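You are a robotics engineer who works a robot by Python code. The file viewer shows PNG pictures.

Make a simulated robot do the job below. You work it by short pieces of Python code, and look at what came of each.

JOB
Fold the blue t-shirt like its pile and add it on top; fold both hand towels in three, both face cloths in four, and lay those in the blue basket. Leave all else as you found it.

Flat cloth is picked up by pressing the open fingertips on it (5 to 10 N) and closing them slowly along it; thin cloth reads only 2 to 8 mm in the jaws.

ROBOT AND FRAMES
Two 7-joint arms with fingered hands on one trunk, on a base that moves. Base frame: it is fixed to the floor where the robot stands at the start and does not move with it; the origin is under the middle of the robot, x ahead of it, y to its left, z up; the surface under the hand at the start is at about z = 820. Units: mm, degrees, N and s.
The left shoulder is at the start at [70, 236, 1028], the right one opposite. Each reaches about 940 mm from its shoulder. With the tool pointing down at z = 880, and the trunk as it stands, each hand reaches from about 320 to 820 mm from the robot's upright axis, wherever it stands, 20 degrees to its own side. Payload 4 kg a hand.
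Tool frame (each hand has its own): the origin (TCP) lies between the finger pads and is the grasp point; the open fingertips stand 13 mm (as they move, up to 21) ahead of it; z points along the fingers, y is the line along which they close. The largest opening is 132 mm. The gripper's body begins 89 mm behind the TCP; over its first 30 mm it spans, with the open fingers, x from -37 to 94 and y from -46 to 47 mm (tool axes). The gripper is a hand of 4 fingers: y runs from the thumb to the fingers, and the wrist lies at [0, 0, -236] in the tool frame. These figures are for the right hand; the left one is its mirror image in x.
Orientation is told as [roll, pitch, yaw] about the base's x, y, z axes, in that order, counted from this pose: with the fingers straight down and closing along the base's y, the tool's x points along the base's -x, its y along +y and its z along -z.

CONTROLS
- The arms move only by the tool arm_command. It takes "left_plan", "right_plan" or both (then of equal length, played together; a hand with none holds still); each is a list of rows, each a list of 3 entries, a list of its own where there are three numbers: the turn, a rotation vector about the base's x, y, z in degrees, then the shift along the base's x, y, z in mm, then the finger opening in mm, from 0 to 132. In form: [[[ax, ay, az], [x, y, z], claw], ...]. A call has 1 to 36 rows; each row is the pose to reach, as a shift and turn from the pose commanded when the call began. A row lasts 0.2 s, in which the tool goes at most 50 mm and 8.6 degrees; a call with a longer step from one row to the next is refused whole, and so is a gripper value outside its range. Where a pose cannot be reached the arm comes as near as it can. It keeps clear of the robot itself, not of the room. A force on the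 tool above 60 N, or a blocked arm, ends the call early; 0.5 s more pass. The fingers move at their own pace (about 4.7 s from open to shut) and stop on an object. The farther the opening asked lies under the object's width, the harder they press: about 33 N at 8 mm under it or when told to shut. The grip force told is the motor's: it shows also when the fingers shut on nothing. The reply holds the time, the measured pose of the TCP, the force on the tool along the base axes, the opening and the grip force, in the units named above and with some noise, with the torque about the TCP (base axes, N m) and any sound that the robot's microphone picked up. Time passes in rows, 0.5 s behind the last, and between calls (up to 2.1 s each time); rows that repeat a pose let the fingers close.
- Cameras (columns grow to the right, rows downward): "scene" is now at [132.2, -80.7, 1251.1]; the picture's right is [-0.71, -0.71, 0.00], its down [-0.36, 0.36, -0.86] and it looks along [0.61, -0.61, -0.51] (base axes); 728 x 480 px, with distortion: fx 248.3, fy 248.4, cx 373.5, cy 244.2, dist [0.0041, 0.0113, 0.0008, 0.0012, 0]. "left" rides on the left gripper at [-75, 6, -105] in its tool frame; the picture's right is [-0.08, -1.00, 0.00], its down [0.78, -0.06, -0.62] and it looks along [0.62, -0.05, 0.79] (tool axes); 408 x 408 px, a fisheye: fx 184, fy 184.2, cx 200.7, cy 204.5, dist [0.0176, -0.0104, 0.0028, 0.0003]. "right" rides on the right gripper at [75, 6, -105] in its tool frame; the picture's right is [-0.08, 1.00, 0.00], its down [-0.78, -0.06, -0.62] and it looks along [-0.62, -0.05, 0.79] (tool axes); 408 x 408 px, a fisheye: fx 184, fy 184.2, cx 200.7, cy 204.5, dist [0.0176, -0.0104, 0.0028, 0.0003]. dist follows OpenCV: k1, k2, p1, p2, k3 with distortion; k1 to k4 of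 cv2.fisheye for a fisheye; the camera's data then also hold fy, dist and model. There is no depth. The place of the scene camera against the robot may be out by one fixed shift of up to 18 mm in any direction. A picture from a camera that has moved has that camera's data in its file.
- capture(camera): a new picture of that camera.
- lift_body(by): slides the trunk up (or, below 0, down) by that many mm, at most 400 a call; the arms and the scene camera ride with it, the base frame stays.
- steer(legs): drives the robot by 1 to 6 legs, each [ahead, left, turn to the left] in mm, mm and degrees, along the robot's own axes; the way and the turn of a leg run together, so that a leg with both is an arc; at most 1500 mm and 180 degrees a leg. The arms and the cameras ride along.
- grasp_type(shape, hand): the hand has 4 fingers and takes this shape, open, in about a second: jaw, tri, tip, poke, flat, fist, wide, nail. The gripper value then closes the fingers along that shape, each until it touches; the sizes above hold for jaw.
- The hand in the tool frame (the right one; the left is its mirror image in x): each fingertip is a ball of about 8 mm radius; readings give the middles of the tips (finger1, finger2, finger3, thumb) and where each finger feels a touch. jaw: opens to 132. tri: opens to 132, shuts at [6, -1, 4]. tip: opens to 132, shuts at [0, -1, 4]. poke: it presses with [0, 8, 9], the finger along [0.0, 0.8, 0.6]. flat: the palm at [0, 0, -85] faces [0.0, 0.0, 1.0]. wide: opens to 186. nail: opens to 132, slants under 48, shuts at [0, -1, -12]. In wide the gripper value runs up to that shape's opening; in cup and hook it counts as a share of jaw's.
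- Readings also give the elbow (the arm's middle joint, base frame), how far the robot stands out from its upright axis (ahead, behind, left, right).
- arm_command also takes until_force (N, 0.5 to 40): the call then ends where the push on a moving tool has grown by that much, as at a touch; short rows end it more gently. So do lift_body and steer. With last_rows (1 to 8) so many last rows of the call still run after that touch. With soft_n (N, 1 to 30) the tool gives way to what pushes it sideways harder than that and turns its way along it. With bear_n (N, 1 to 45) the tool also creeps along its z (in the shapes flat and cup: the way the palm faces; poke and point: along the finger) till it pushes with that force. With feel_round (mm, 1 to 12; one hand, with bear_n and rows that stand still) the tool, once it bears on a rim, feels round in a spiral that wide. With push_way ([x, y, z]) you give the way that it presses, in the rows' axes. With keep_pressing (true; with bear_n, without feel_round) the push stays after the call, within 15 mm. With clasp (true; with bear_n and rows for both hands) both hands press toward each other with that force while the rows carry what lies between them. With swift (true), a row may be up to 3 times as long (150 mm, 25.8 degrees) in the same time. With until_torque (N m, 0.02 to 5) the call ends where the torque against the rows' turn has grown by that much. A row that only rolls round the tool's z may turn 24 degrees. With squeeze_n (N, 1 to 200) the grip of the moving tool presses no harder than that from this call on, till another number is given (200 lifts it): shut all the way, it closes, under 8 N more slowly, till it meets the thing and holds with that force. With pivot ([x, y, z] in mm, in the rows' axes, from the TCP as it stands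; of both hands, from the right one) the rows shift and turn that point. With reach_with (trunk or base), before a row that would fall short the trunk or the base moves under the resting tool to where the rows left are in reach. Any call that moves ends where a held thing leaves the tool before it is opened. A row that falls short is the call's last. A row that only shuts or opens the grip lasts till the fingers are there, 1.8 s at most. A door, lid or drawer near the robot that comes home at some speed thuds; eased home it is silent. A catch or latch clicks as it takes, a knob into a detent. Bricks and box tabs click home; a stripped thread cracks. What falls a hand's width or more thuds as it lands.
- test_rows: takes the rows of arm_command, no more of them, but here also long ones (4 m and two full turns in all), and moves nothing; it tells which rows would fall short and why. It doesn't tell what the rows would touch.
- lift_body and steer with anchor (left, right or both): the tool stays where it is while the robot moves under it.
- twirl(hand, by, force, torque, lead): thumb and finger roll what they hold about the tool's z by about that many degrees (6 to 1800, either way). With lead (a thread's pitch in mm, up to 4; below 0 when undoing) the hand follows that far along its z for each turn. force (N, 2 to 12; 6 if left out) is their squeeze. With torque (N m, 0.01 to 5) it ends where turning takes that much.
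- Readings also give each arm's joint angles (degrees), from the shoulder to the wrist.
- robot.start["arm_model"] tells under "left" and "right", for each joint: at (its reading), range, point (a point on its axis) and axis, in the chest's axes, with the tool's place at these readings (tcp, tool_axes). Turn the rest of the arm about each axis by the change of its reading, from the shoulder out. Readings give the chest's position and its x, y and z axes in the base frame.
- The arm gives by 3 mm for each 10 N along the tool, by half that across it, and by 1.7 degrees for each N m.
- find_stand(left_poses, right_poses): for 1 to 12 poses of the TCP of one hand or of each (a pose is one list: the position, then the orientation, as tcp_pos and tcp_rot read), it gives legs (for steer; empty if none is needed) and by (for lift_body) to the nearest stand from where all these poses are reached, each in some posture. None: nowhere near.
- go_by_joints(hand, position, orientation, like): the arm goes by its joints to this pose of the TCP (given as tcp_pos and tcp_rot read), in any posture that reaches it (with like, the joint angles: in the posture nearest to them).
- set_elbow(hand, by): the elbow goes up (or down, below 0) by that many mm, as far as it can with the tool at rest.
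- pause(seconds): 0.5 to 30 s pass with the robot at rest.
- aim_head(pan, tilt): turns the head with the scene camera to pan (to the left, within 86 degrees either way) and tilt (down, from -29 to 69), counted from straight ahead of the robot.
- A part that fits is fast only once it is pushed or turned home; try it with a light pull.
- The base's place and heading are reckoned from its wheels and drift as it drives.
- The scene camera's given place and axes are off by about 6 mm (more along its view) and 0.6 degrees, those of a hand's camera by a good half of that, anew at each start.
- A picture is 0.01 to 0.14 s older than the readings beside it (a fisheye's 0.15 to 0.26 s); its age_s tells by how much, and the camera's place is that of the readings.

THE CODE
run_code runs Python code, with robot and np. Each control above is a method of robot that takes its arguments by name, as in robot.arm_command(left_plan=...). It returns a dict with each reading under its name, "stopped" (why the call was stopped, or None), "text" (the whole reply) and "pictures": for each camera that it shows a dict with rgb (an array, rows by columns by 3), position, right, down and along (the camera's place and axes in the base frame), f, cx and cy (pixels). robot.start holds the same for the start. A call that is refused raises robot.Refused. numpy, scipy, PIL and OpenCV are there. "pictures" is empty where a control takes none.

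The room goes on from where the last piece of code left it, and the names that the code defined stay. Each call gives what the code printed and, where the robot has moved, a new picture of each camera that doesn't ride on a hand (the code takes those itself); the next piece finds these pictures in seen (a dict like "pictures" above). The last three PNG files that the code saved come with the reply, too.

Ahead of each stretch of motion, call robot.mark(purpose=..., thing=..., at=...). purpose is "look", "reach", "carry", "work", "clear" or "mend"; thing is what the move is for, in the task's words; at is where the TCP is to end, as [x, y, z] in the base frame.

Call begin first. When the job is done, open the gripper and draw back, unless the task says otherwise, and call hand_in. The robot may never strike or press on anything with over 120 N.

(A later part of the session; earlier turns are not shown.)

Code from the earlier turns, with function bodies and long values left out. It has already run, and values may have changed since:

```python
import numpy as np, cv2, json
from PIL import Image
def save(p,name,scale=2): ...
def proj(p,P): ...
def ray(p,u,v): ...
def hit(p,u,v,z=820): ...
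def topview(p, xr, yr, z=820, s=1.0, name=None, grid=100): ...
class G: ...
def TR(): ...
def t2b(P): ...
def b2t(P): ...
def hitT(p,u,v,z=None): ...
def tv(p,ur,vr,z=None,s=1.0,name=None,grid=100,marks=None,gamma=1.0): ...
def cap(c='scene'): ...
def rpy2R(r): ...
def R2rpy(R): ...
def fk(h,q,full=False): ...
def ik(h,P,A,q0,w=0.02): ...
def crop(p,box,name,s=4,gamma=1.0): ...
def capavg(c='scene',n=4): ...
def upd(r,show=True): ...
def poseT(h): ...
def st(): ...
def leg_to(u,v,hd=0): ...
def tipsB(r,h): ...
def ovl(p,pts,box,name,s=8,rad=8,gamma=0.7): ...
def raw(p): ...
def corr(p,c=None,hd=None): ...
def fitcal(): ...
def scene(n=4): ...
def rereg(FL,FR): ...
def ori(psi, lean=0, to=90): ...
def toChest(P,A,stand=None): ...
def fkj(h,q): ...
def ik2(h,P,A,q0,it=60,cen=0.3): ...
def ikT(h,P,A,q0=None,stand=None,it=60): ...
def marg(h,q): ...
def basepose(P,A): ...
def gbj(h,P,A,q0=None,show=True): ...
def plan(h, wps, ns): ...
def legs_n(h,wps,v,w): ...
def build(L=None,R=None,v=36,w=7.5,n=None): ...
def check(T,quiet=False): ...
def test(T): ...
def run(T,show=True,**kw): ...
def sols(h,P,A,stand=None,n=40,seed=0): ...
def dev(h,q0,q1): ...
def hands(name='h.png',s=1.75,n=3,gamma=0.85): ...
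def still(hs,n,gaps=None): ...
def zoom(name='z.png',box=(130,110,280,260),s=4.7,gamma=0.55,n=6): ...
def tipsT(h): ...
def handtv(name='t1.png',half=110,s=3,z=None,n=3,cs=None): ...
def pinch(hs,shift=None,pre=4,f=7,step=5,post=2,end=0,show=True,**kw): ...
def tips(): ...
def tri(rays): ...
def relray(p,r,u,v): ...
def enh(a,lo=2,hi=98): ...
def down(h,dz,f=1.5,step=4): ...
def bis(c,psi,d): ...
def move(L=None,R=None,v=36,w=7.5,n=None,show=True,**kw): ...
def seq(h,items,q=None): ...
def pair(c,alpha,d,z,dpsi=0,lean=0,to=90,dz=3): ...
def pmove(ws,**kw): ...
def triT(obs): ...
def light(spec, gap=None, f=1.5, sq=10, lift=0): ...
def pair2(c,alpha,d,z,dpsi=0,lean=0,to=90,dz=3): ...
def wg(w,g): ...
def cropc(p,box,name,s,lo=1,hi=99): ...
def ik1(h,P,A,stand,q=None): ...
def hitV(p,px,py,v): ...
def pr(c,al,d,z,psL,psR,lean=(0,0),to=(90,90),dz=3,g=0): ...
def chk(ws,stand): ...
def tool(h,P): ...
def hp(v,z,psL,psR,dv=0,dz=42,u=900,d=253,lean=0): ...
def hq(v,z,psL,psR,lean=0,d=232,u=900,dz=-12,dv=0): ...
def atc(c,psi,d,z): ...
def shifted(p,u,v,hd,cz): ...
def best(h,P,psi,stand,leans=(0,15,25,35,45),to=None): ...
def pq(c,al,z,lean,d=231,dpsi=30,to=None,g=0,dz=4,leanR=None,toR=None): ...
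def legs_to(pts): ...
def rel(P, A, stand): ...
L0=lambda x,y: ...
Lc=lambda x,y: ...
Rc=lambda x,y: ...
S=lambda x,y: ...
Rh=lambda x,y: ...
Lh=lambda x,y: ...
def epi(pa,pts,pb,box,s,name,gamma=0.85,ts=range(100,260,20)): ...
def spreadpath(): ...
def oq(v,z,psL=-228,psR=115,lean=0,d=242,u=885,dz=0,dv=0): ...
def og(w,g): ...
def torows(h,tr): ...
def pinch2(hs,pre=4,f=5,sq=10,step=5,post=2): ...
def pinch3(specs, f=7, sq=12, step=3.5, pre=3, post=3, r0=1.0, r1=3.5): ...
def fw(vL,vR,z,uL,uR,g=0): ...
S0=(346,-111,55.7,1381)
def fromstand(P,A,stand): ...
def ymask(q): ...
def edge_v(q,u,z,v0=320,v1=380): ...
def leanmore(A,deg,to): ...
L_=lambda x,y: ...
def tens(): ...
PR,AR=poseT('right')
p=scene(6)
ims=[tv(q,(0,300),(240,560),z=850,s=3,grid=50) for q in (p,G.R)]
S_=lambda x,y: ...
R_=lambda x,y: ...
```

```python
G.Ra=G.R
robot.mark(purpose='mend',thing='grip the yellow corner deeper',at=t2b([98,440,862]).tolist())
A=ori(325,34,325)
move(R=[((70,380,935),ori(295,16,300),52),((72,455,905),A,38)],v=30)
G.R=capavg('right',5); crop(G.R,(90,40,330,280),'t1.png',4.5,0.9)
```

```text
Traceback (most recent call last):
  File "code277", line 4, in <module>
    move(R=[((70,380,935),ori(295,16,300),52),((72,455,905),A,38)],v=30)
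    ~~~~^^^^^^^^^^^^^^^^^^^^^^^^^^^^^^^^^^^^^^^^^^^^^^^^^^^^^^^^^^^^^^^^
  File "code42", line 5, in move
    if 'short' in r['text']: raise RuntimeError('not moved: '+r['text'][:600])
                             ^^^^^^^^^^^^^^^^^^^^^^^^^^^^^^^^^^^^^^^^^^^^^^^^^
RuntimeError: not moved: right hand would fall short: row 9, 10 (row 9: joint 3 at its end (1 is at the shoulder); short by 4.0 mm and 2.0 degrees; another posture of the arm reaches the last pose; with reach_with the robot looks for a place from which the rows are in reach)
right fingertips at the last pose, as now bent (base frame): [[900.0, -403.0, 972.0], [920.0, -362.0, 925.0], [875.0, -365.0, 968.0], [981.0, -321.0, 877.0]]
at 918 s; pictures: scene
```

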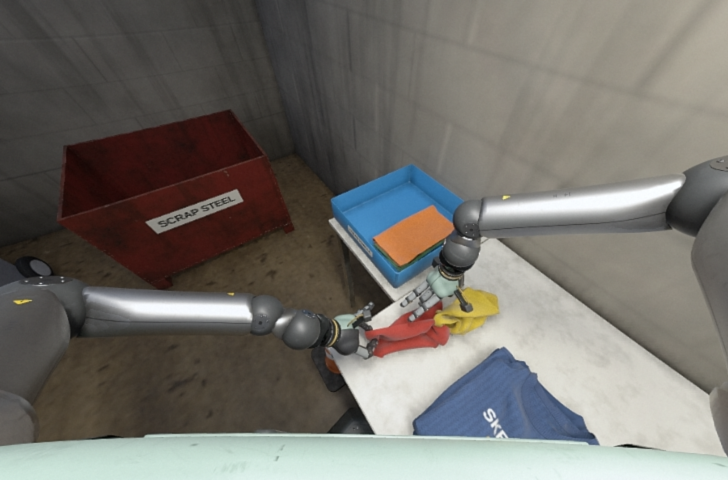

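```python
for az,ln in ((325,25),(310,30),(300,32),(290,34)):
    print(az,ln); seq('right',[(S0,(75,460,905),ori(az,ln,az)),(S0,(90,450,860),ori(az,ln,az))])
```

```text
325 25
   right (346, -111, 55.7, 1381) (75, 460, 905) err 0 0 m 5 [84, 14, -142, 38, -74, 48, -66]
   right (346, -111, 55.7, 1381) (90, 450, 860) err 0 0 m 9 [78, 15, -138, 37, -72, 43, -66]
310 30
   right (346, -111, 55.7, 1381) (75, 460, 905) err 7 2 m 1 [81, 13, -146, 31, -75, 61, -59]
   right (346, -111, 55.7, 1381) (90, 450, 860) err 5 1 m 1 [76, 13, -146, 29, -69, 60, -56]
300 32
   right (346, -111, 55.7, 1381) (75, 460, 905) err 8 2 m 1 [81, 15, -146, 32, -71, 65, -49]
   right (346, -111, 55.7, 1381) (90, 450, 860) err 6 1 m 1 [76, 15, -146, 30, -65, 64, -45]
290 34
   right (346, -111, 55.7, 1381) (75, 460, 905) err 6 1 m 1 [81, 18, -146, 33, -65, 69, -37]
   right (346, -111, 55.7, 1381) (90, 450, 860) err 4 1 m 1 [75, 18, -146, 30, -60, 69, -34]
at 918 s; pictures: none, as the robot has not moved
```

```python
A=ori(322,22,322)
move(R=[((70,380,935),ori(292,10,300),52),((78,452,905),A,38)],v=30)
G.R=capavg('right',5); crop(G.R,(90,40,330,280),'t1.png',4.5,0.9)
```

```text
t 920.1 base uv [ 346. -111.] hd 55.7 chest z 1380.2
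  left [ 53.9  92.4 882.9] y [-0.95  0.31 -0.  ] z [ 0.2   0.61 -0.77] gap 5.1 gf 19.7 F [0.2 0.2 0.4] q [54, 46, -105, 120, -18, -27, 147]
  right [ 78.  452.6 905.1] y [ 0.73 -0.57  0.37] z [ 0.29 -0.23 -0.93] gap 38.1 gf 0.1 F [ 0.7 -0.2 -0.1] q [88, 23, -134, 56, -69, 36, -54]
at 920 s; pictures: scene, t1.png
```

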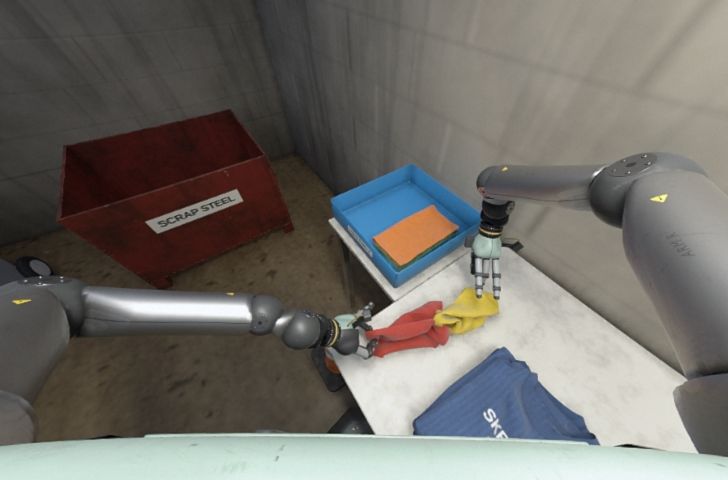

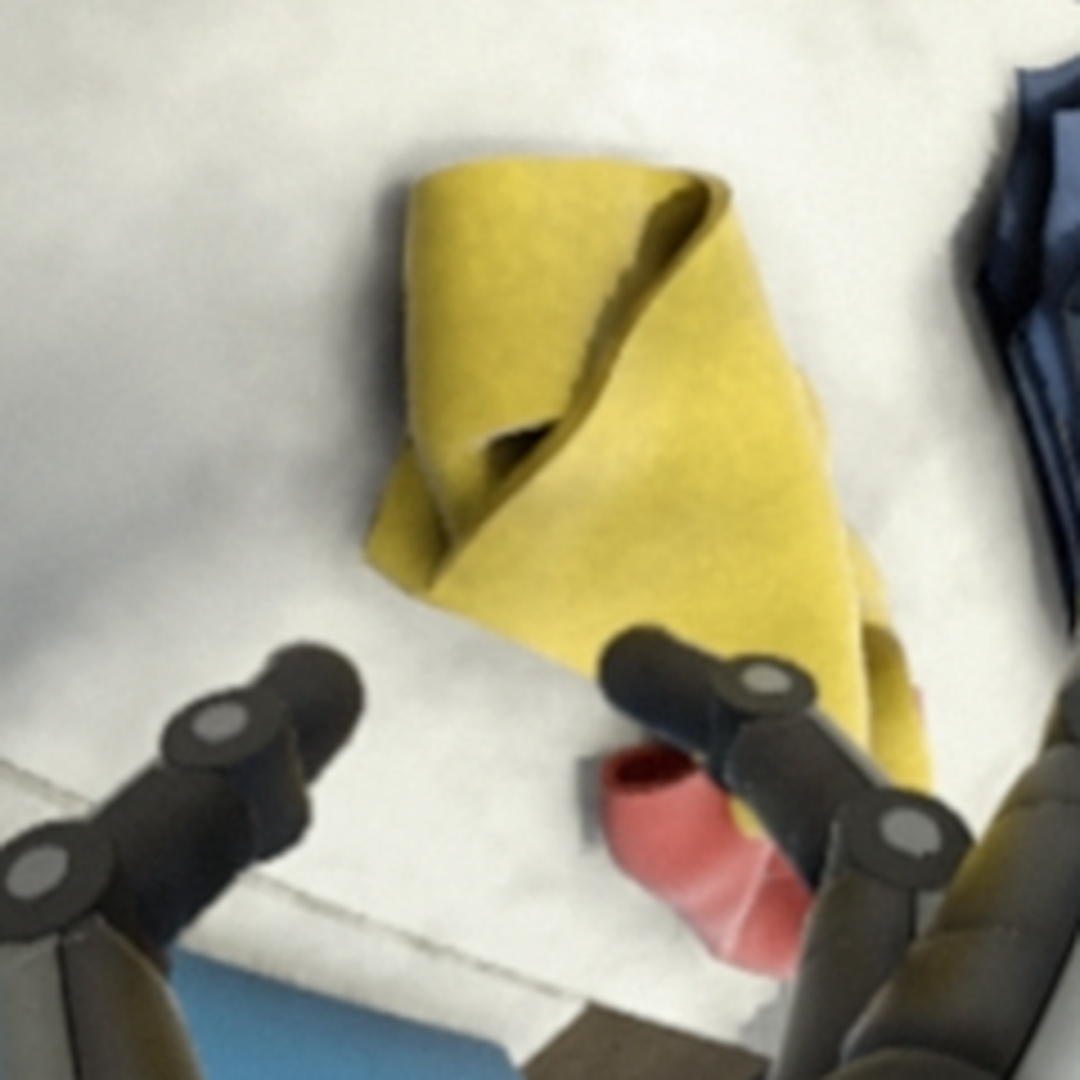

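```python
R2=lambda x,y:(G.R,90+x/4.5-.5,40+y/4.5-.5); Ra=lambda x,y:(G.Ra,x/4.2-.5,20+y/4.2-.5)
print('A',triT([R2(430,594),Ra(345,692)]),'arch',triT([R2(728,185),Ra(152,375)]),'low',triT([R2(415,180),Ra(142,530)]))
print('C',hitT(G.R,*R2(365,555)[1:],826).round(), b2t(G.R['position']).round())
epi(G.Ra,[Ra(270,638)[1:],Ra(200,510)[1:],Ra(450,632)[1:],Ra(580,570)[1:]],G.R,(150,60,290,220),7,'t1.png',gamma=0.9,ts=range(180,290,10))
```

```text
A (array([ 78., 445., 853.]), [0.2, 0.2]) arch (array([187., 462., 851.]), [0.9, 0.9]) low (array([144., 506., 841.]), [6.9, 6.9])
C [ 72. 450. 826.] [  97.  532. 1005.]
at 920 s; pictures: t1.png
```

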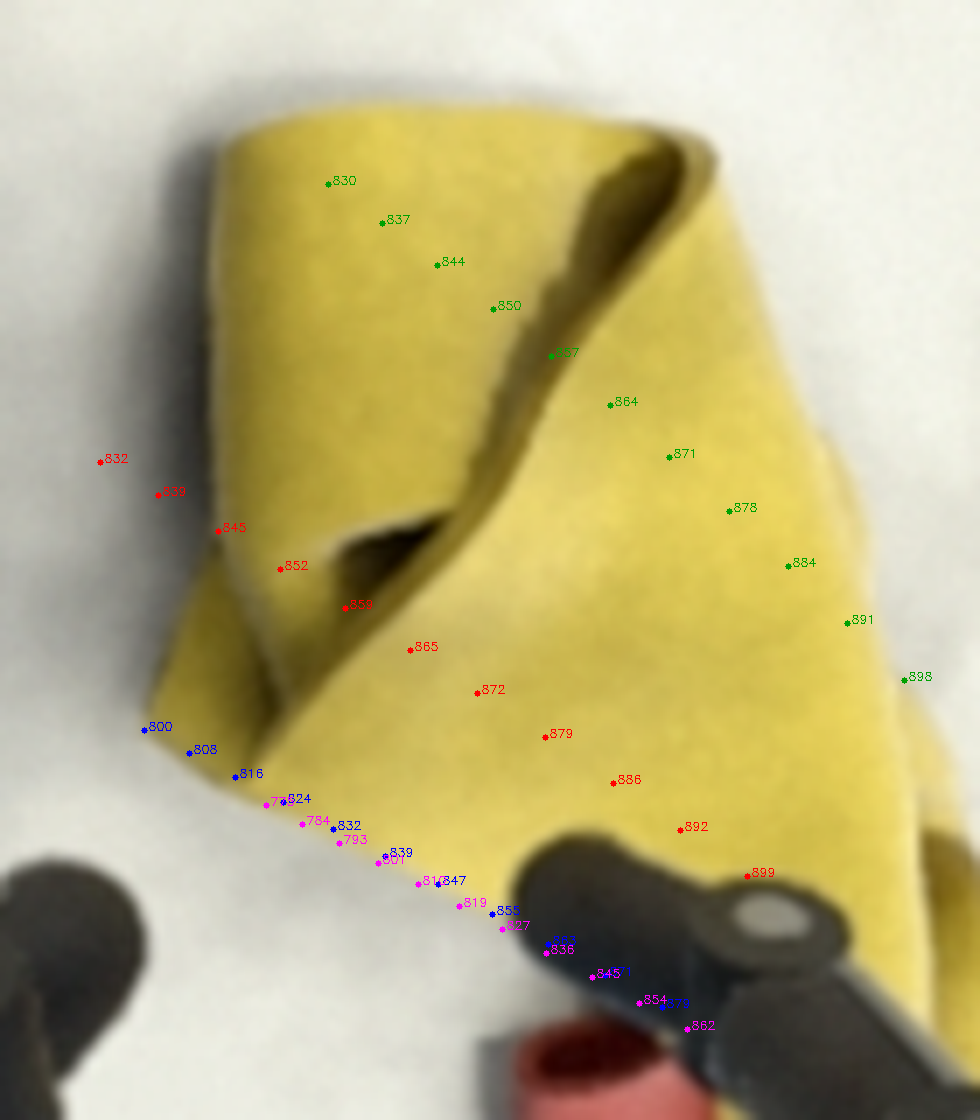

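```python
Lw=[((62,150,1000),ori(158,32,80)),((72,195,1150),ori(150,22,100)),((75,210,1310),ori(145,15,110))]
seq('left',[(S0,P,A) for P,A in Lw])
seq('right',[(S0,(120,470,960),ori(270,20,280)),(S0,(150,440,1000),ori(210,35,260)),(S0,(130,400,1010),ori(165,55,255)),(S0,(90,300,980),ori(165,57,255))])
```

```text
left (346, -111, 55.7, 1381) (62, 150, 1000) err 5 1 m 1 [37, 24, -56, 124, -83, -44, 171]
   left (346, -111, 55.7, 1381) (72, 195, 1150) err 62 15 m 1 [78, 17, -71, 111, -83, -15, 171]
   left (346, -111, 55.7, 1381) (75, 210, 1310) err 57 11 m 1 [128, 0, -90, 86, -83, 32, 171]
   right (346, -111, 55.7, 1381) (120, 470, 960) err 0 0 m 18 [95, 46, -124, 75, -66, 31, -6]
   right (346, -111, 55.7, 1381) (150, 440, 1000) err 0 0 m 19 [96, 58, -122, 81, -65, 42, 49]
   right (346, -111, 55.7, 1381) (130, 400, 1010) err 0 0 m 25 [88, 57, -120, 74, -59, 62, 91]
   right (346, -111, 55.7, 1381) (90, 300, 980) err 0 0 m 37 [76, 57, -106, 88, -47, 49, 107]
at 920 s; pictures: none, as the robot has not moved
```

```python
Lw=[((62,150,1000),ori(156,40,68)),((72,195,1150),ori(148,38,62)),((75,210,1310),ori(140,36,55))]
seq('left',[(S0,P,A) for P,A in Lw])
Rw=[((120,470,960),ori(270,20,280),30),((150,450,1000),ori(212,35,262),26),((135,420,1015),ori(168,52,256),26)]
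robot.mark(purpose='mend',thing='lift the hooked face cloths to reach the yellow corner',at=t2b([75,210,1310]).tolist())
move(L=[(P,A,0) for P,A in Lw],R=Rw,v=26)
p=scene(2); crop(p,(330,130,570,390),'s.png',4,0.9); hands('h.png',n=2)
```

```text
left (346, -111, 55.7, 1381) (62, 150, 1000) err 0 0 m 8 [52, 38, -77, 125, -53, -28, 164]
   left (346, -111, 55.7, 1381) (72, 195, 1150) err 18 4 m 1 [58, 22, -53, 120, -83, -14, 171]
   left (346, -111, 55.7, 1381) (75, 210, 1310) err 28 7 m 1 [92, 18, -59, 105, -83, 15, 171]
Traceback (most recent call last):
  File "code282", line 5, in <module>
    move(L=[(P,A,0) for P,A in Lw],R=Rw,v=26)
    ~~~~^^^^^^^^^^^^^^^^^^^^^^^^^^^^^^^^^^^^^
  File "code42", line 5, in move
    if 'short' in r['text']: raise RuntimeError('not moved: '+r['text'][:600])
                             ^^^^^^^^^^^^^^^^^^^^^^^^^^^^^^^^^^^^^^^^^^^^^^^^^
RuntimeError: not moved: left hand would fall short: row 12, 13, 14, 15, 16, 17, 18, 19, 20, 21, 22 (row 12: joint 5, 7 at its end (1 is at the shoulder); short by 12.0 mm and 1.0 degrees; another posture of the arm reaches the last pose; with reach_with the robot looks for a place from which the rows are in reach)
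left fingertips at the last pose, as now bent (base frame): [[806.0, -229.0, 1327.0], [729.0, -253.0, 1307.0], [789.0, -196.0, 1300.0], [715.0, -261.0, 1307.0]]
right fingertips at the last pose, as now bent (base frame): [[949.0, -300.0, 1043.0], [908.0, -362.0, 1013.0], [974.0, -314.0, 1007.0], [878.0, -4
at 920 s; pictures: scene
```

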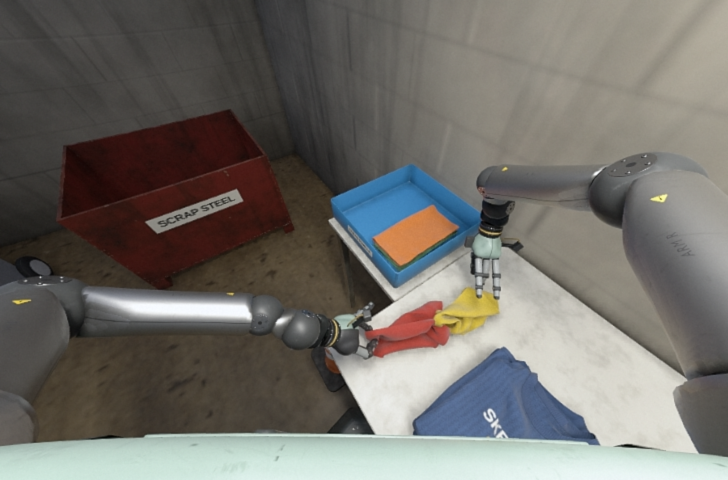

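```python
Lw=[((58,150,1000),ori(156,48,68)),((62,195,1150),ori(153,60,64)),((62,212,1310),ori(150,72,60))]
seq('left',[(S0,P,A) for P,A in Lw])
move(L=[(P,A,0) for P,A in Lw],R=Rw,v=26)
p=scene(2); crop(p,(330,130,570,390),'s.png',4,0.9); hands('h.png',n=2)
```

```text
left (346, -111, 55.7, 1381) (58, 150, 1000) err 0 0 m 18 [55, 44, -87, 126, -33, -22, 154]
   left (346, -111, 55.7, 1381) (62, 195, 1150) err 0 0 m 8 [53, 40, -62, 130, -47, -13, 164]
   left (346, -111, 55.7, 1381) (62, 212, 1310) err 1 0 m 1 [44, 13, -20, 127, -83, -8, 171]
t 925.8 base uv [ 346. -111.] hd 55.7 chest z 1380.4
  left [  63.6  213.  1309.5] y [-0.87  0.5  -0.  ] z [ 0.48  0.82 -0.31] gap 5.1 gf 20.1 F [-0.3  0.5 -0.5] q [46, 17, -22, 129, -80, -7, 173]
  right [ 136.5  419.8 1014.5] y [-0.97  0.22  0.03] z [-0.19 -0.77 -0.61] gap 26.8 gf 0.1 F [ 0.6  0.  -0.1] q [87, 57, -113, 71, -70, 58, 81]
at 927 s; pictures: scene, s.png, h.png
```

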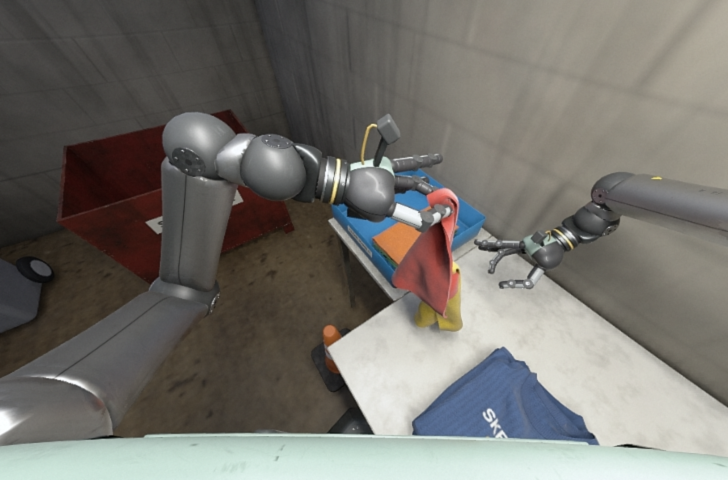

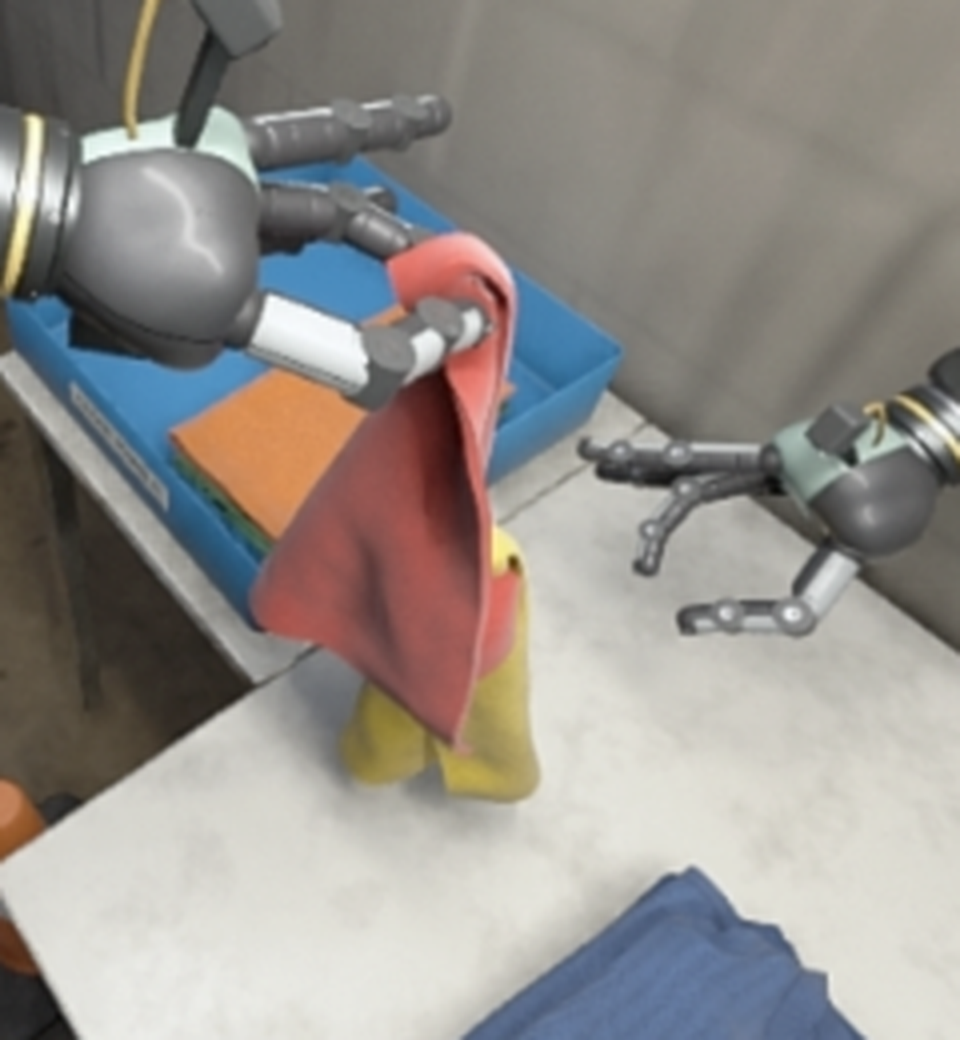

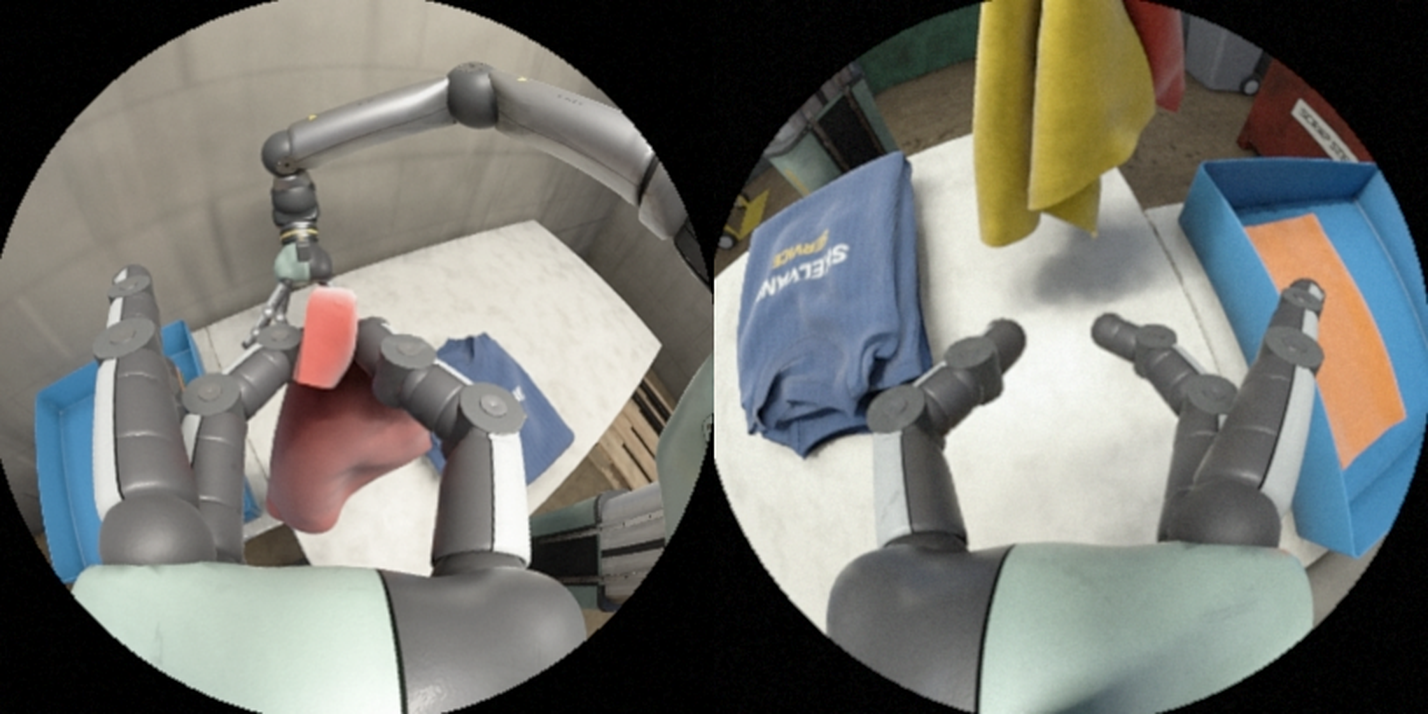

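```python
p=scene(4); G.R=capavg('right',5); crop(p,(385,230,485,345),'s.png',9,0.9); crop(G.R,(130,0,290,160),'t1.png',6.5,0.7); print(b2t(G.R['position']).round())
```

```text
[ 141.  456. 1138.]
at 927 s; pictures: s.png, t1.png
```

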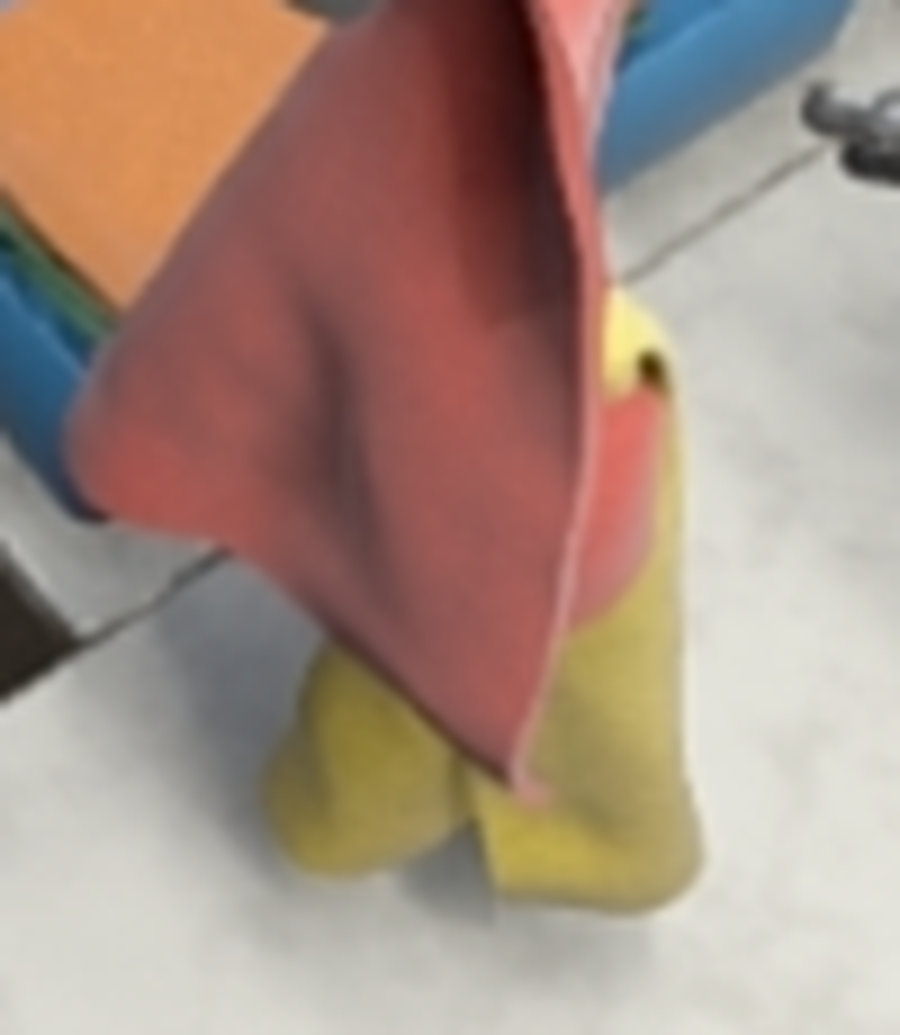

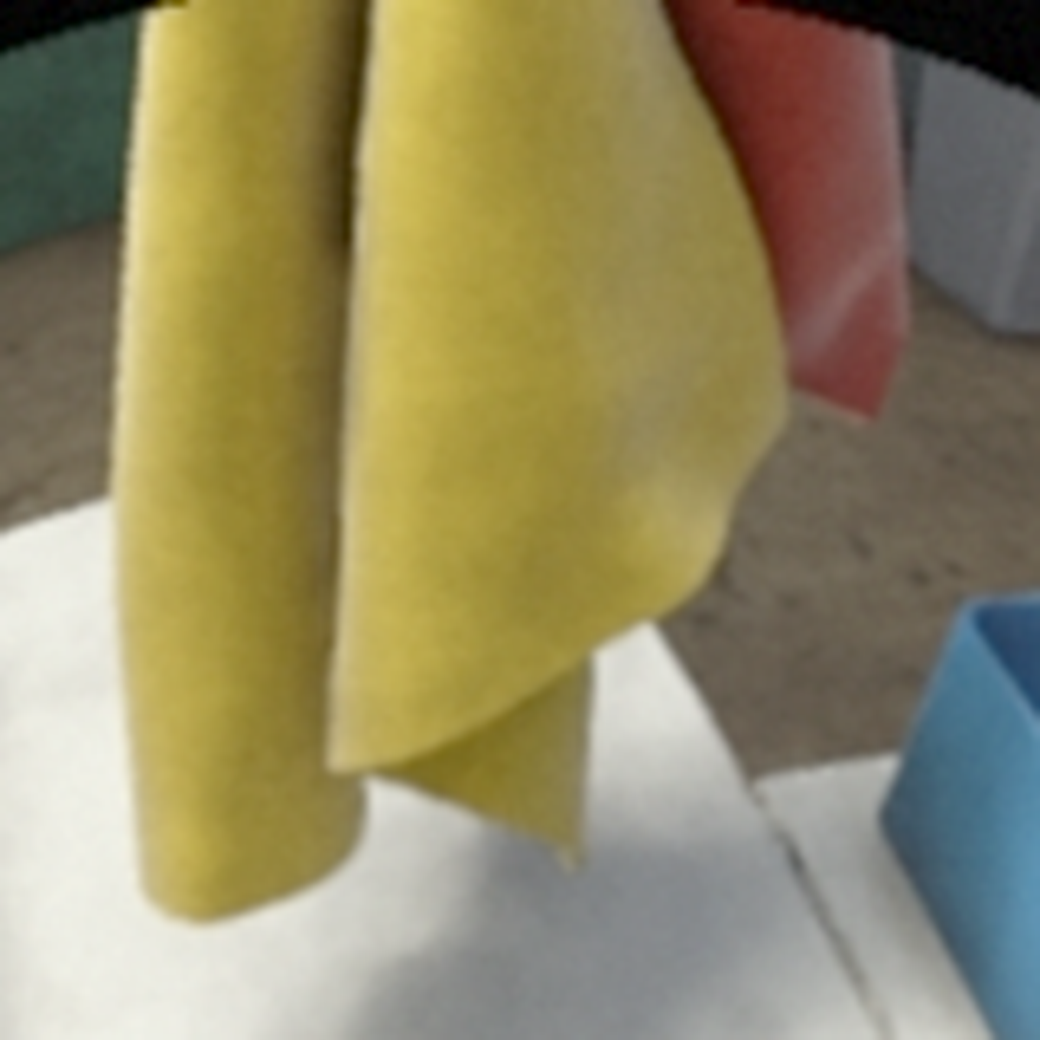

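```python
S_=lambda x,y:(p,385+x/9-.5,230+y/9-.5); R_=lambda x,y:(G.R,130+x/6.5-.5,y/6.5-.5)
print('fat bottom',triT([S_(700,860),R_(200,920)]),triT([S_(640,912),R_(150,890)]))
print('D',triT([S_(497,895),R_(572,868)]))
print('knot',triT([S_(640,320),(G.L,196,200)]))
for v in (230,260,290):
    print(v,[hitV(G.R,*R_(x,y)[1:],v).tolist() for x,y in ((118,450),(235,450),(345,450),(790,400),(330,770))])
print([hitT(p,*S_(685,y)[1:],z).round().tolist() for y,z in ((400,1110),(600,1020),(700,970),(860,880))])
```

```text
fat bottom (array([167., 301., 928.]), [3.0, 3.0]) (array([172., 281., 919.]), [2.5, 2.5])
D (array([104., 275., 874.]), [32.9, 32.9])
knot (array([ 105.,  274., 1171.]), [17.3, 17.3])
230 [[154.0, 230.0, 1002.0], [131.0, 230.0, 994.0], [109.0, 230.0, 987.0], [7.0, 230.0, 985.0], [125.0, 230.0, 884.0]]
260 [[152.0, 260.0, 1020.0], [133.0, 260.0, 1013.0], [113.0, 260.0, 1007.0], [25.0, 260.0, 1006.0], [127.0, 260.0, 918.0]]
290 [[151.0, 290.0, 1038.0], [134.0, 290.0, 1032.0], [118.0, 290.0, 1027.0], [43.0, 290.0, 1026.0], [129.0, 290.0, 951.0]]
[[109.0, 288.0, 1110.0], [127.0, 303.0, 1020.0], [139.0, 311.0, 970.0], [162.0, 322.0, 880.0]]
at 927 s; pictures: none, as the robot has not moved
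```

```python
robot.mark(purpose='mend',thing='grip a fold of the yellow face cloth',at=t2b([138,280,985]).tolist())
A=ori(148,57,238)
move(R=[((176,348,1000),A,44)],v=26)
G.R=capavg('right',3); crop(G.R,(80,0,330,260),'t1.png',4,0.7)
p=scene(2); crop(p,(385,230,545,345),'s.png',7,0.9)
```

```text
t 928.2 base uv [ 346. -111.] hd 55.7 chest z 1380.4
  left [  62.4  213.2 1309.2] y [-0.87  0.5  -0.  ] z [ 0.48  0.82 -0.31] gap 5.1 gf 19.9 F [ 0.1  0.6 -0.6] q [46, 17, -22, 129, -79, -7, 173]
  right [ 174.9  347.9 1000.4] y [-0.85  0.53  0.  ] z [-0.44 -0.71 -0.54] gap 43.8 gf 0.0 F [0.9 0.  0.2] q [65, 80, -95, 102, -41, 44, 114]
at 929 s; pictures: scene, t1.png, s.png
```

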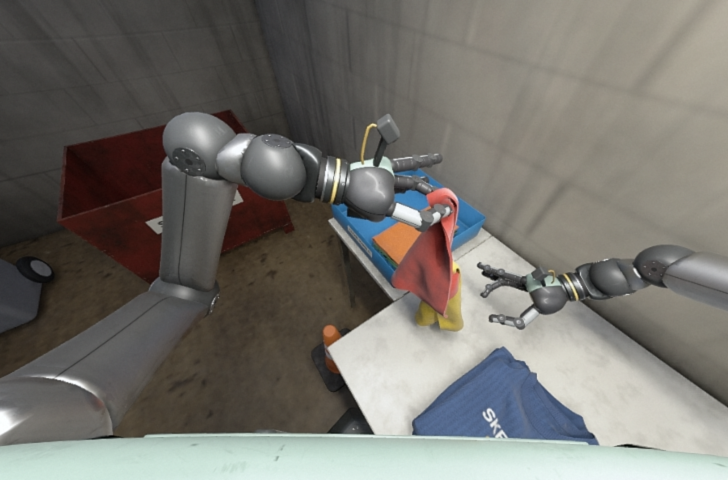

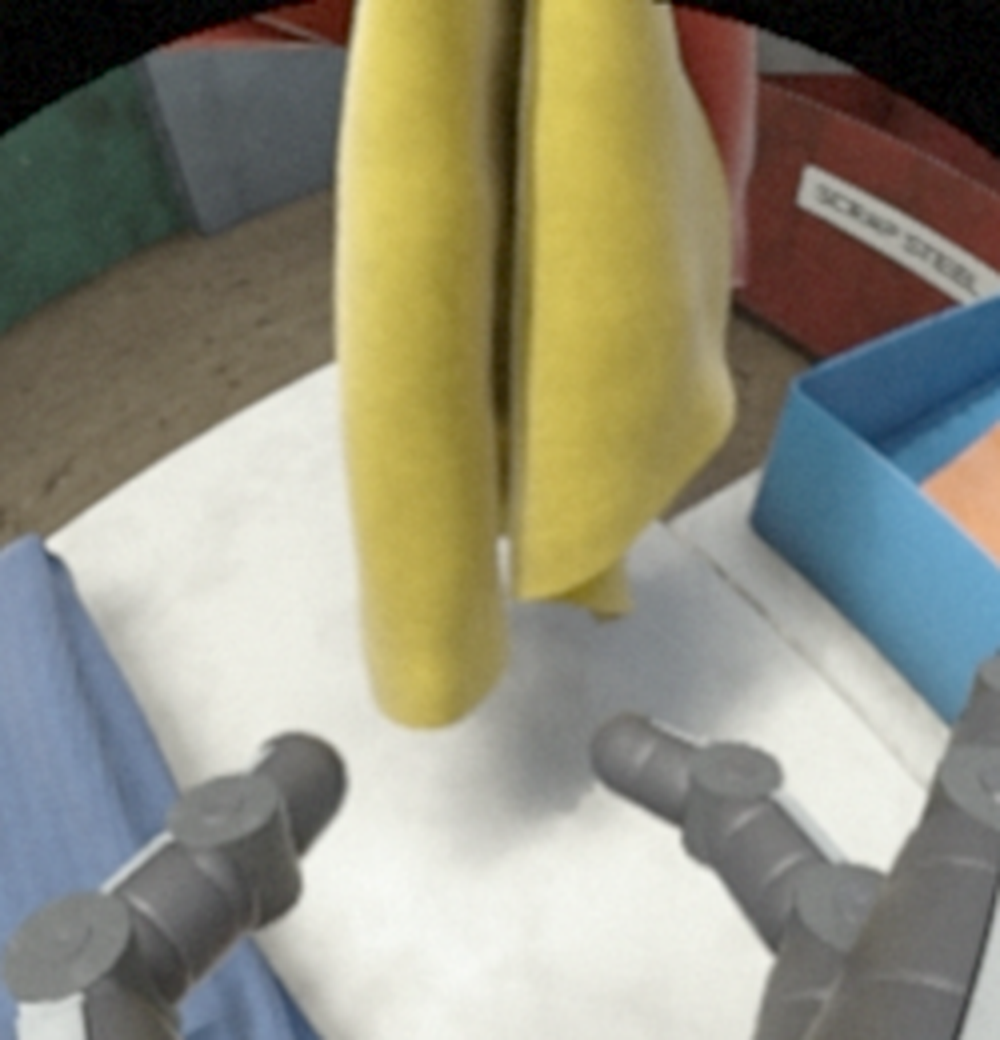

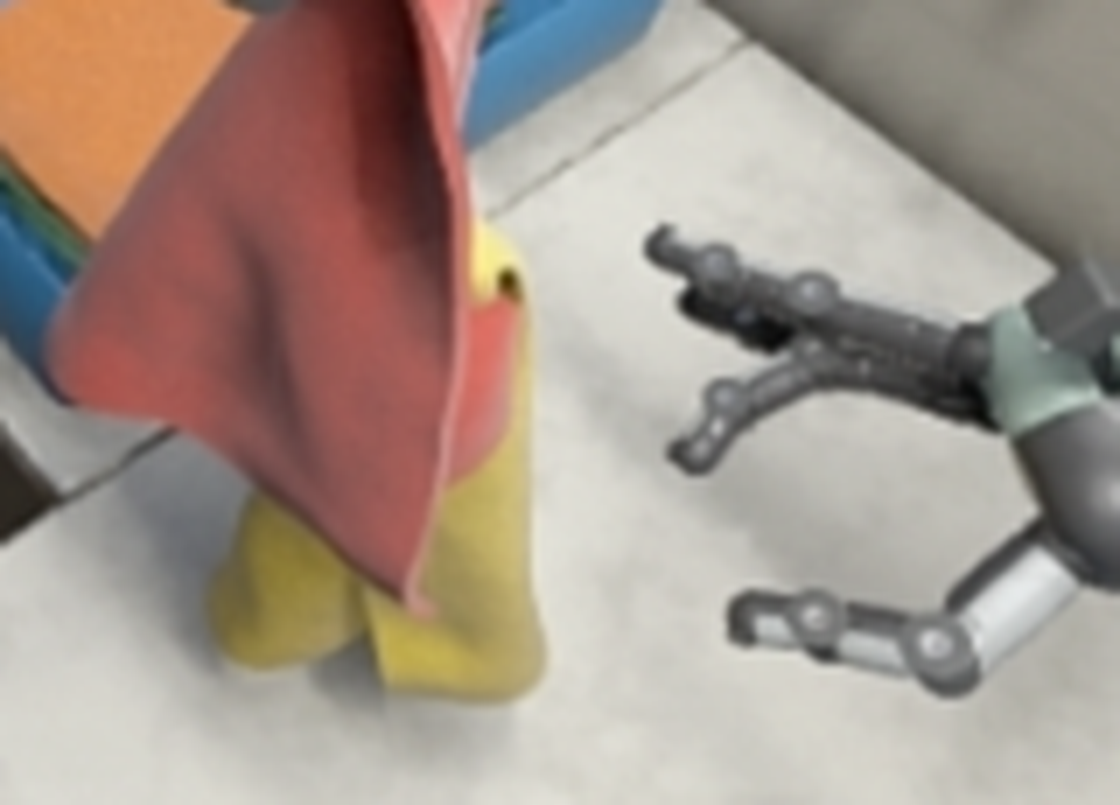

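```python
c=b2t(G.R['position'])
for y in (300,400,500):
    a=hitT(G.R,80+420/4+4,y/4,900.); d=a-c; print([(c+d*(v-c[1])/d[1]).round().tolist() for v in (300,280,260)])
Pg=np.array([139,272,1000.])
move(R=[((152,300,1002),A,36),(Pg,A,34)],v=16,show=False)
G.R0=capavg('right',1)
move(R=[(Pg,A,0)],n=9,squeeze_n=20)
G.R=capavg('right',2)
a=np.hstack([G.R0['rgb'][40:270,110:290],G.R['rgb'][40:270,110:290]]); a=(255*(a/255.)**0.7).astype(np.uint8)
Image.fromarray(a).resize((1440,920),Image.LANCZOS).save('t1.png')
```

```text
[[146.0, 300.0, 1059.0], [136.0, 280.0, 1046.0], [125.0, 260.0, 1032.0]]
[[149.0, 300.0, 1040.0], [139.0, 280.0, 1022.0], [128.0, 260.0, 1005.0]]
[[152.0, 300.0, 1017.0], [142.0, 280.0, 994.0], [133.0, 260.0, 971.0]]
t 934.4 base uv [ 346. -111.] hd 55.7 chest z 1380.5
  left [  62.9  213.3 1309.2] y [-0.87  0.5  -0.  ] z [ 0.47  0.82 -0.31] gap 5.1 gf 19.6 F [-0.1  0.6 -0.5] q [46, 17, -22, 129, -79, -7, 173]
  right [ 139.4  272.  1000.1] y [-0.85  0.53 -0.01] z [-0.44 -0.71 -0.54] gap 10.3 gf 20.0 F [ 0.6 -0.2  0. ] q [61, 77, -93, 113, -34, 33, 123]
at 935 s; pictures: scene, t1.png
```

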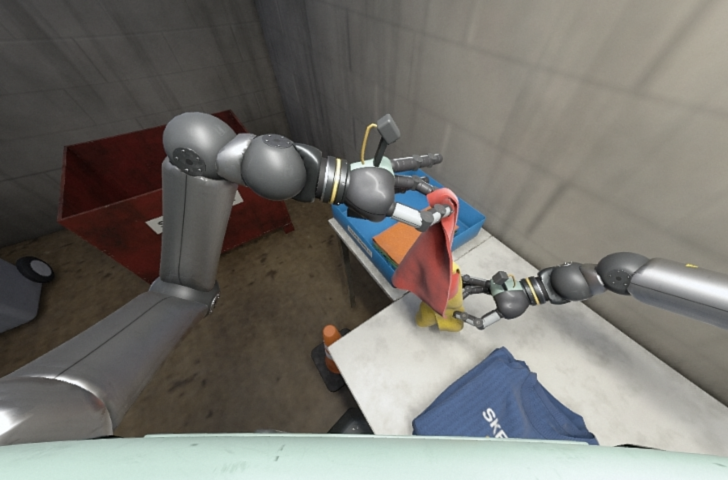

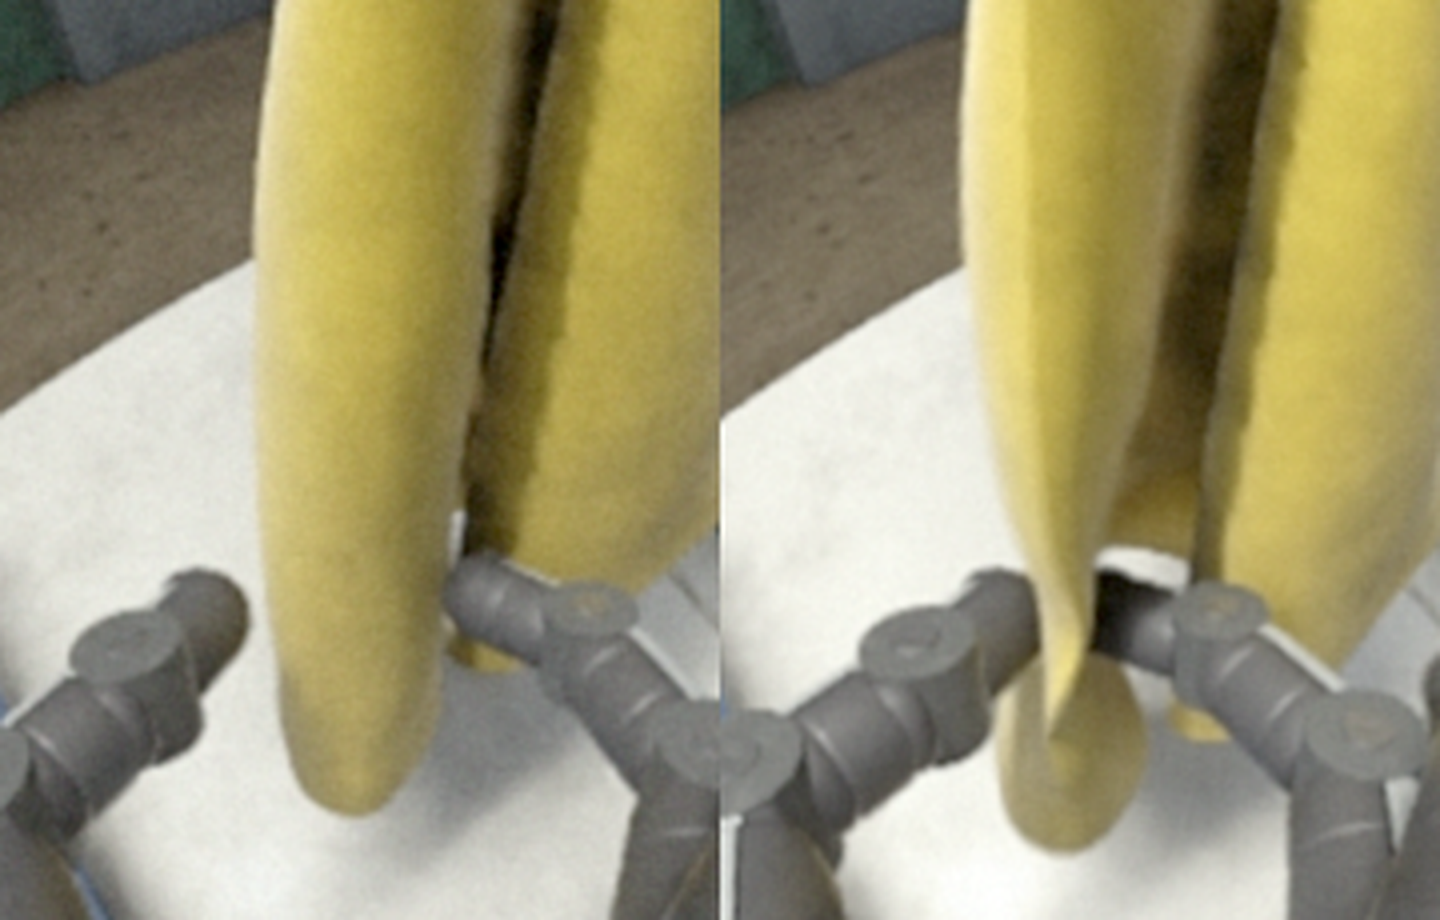

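```python
robot.mark(purpose='mend',thing='draw the two face cloths apart',at=t2b([172,425,1080]).tolist())
AL=ori(157,72,67); AR=ori(157,66,247)
move(L=[((50,150,1200),ori(154,72,64),0),((45,112,1080),AL,0)],R=[((158,350,1020),ori(152,60,242),0),((166,397,1080),AR,0)],v=26,squeeze_n=33)
print(tens())
def pullstep(d):
    PL,AL_=poseT('left'); PR,AR_=poseT('right'); e=(PR-PL)/np.linalg.norm(PR-PL); n=int(np.ceil(d/8))
    r=run({'left':[(PL-e*d/2*(i+1)/n,AL_,0) for i in range(n)],'right':[(PR+e*d/2*(i+1)/n,AR_,0) for i in range(n)]},False); print(tens(),r['stopped']); return r
pullstep(32)
p=scene(2); crop(p,(330,170,570,390),'s.png',4.5,0.9); hands('h.png',n=1)
```

```text
t 937.1 base uv [ 346. -111.] hd 55.6 chest z 1380.4
  left [  44.8  111.3 1080.3] y [-0.92  0.39  0.  ] z [ 0.37  0.87 -0.31] gap 5.1 gf 33.5 F [-0.1  0.9  0. ] q [-2, 37, -18, 131, -56, -4, 130]
  right [ 165.8  397.3 1080. ] y [-0.92  0.39 -0.  ] z [-0.36 -0.84 -0.41] gap 10.1 gf 32.4 F [ 0.8 -0.  -0.4] q [81, 71, -101, 83, -68, 65, 92]
(310.6, 0.8, 5.1, 10.1)
(343.2, 1.2, 5.1, 10.1) None
at 940 s; pictures: scene, s.png, h.png
```

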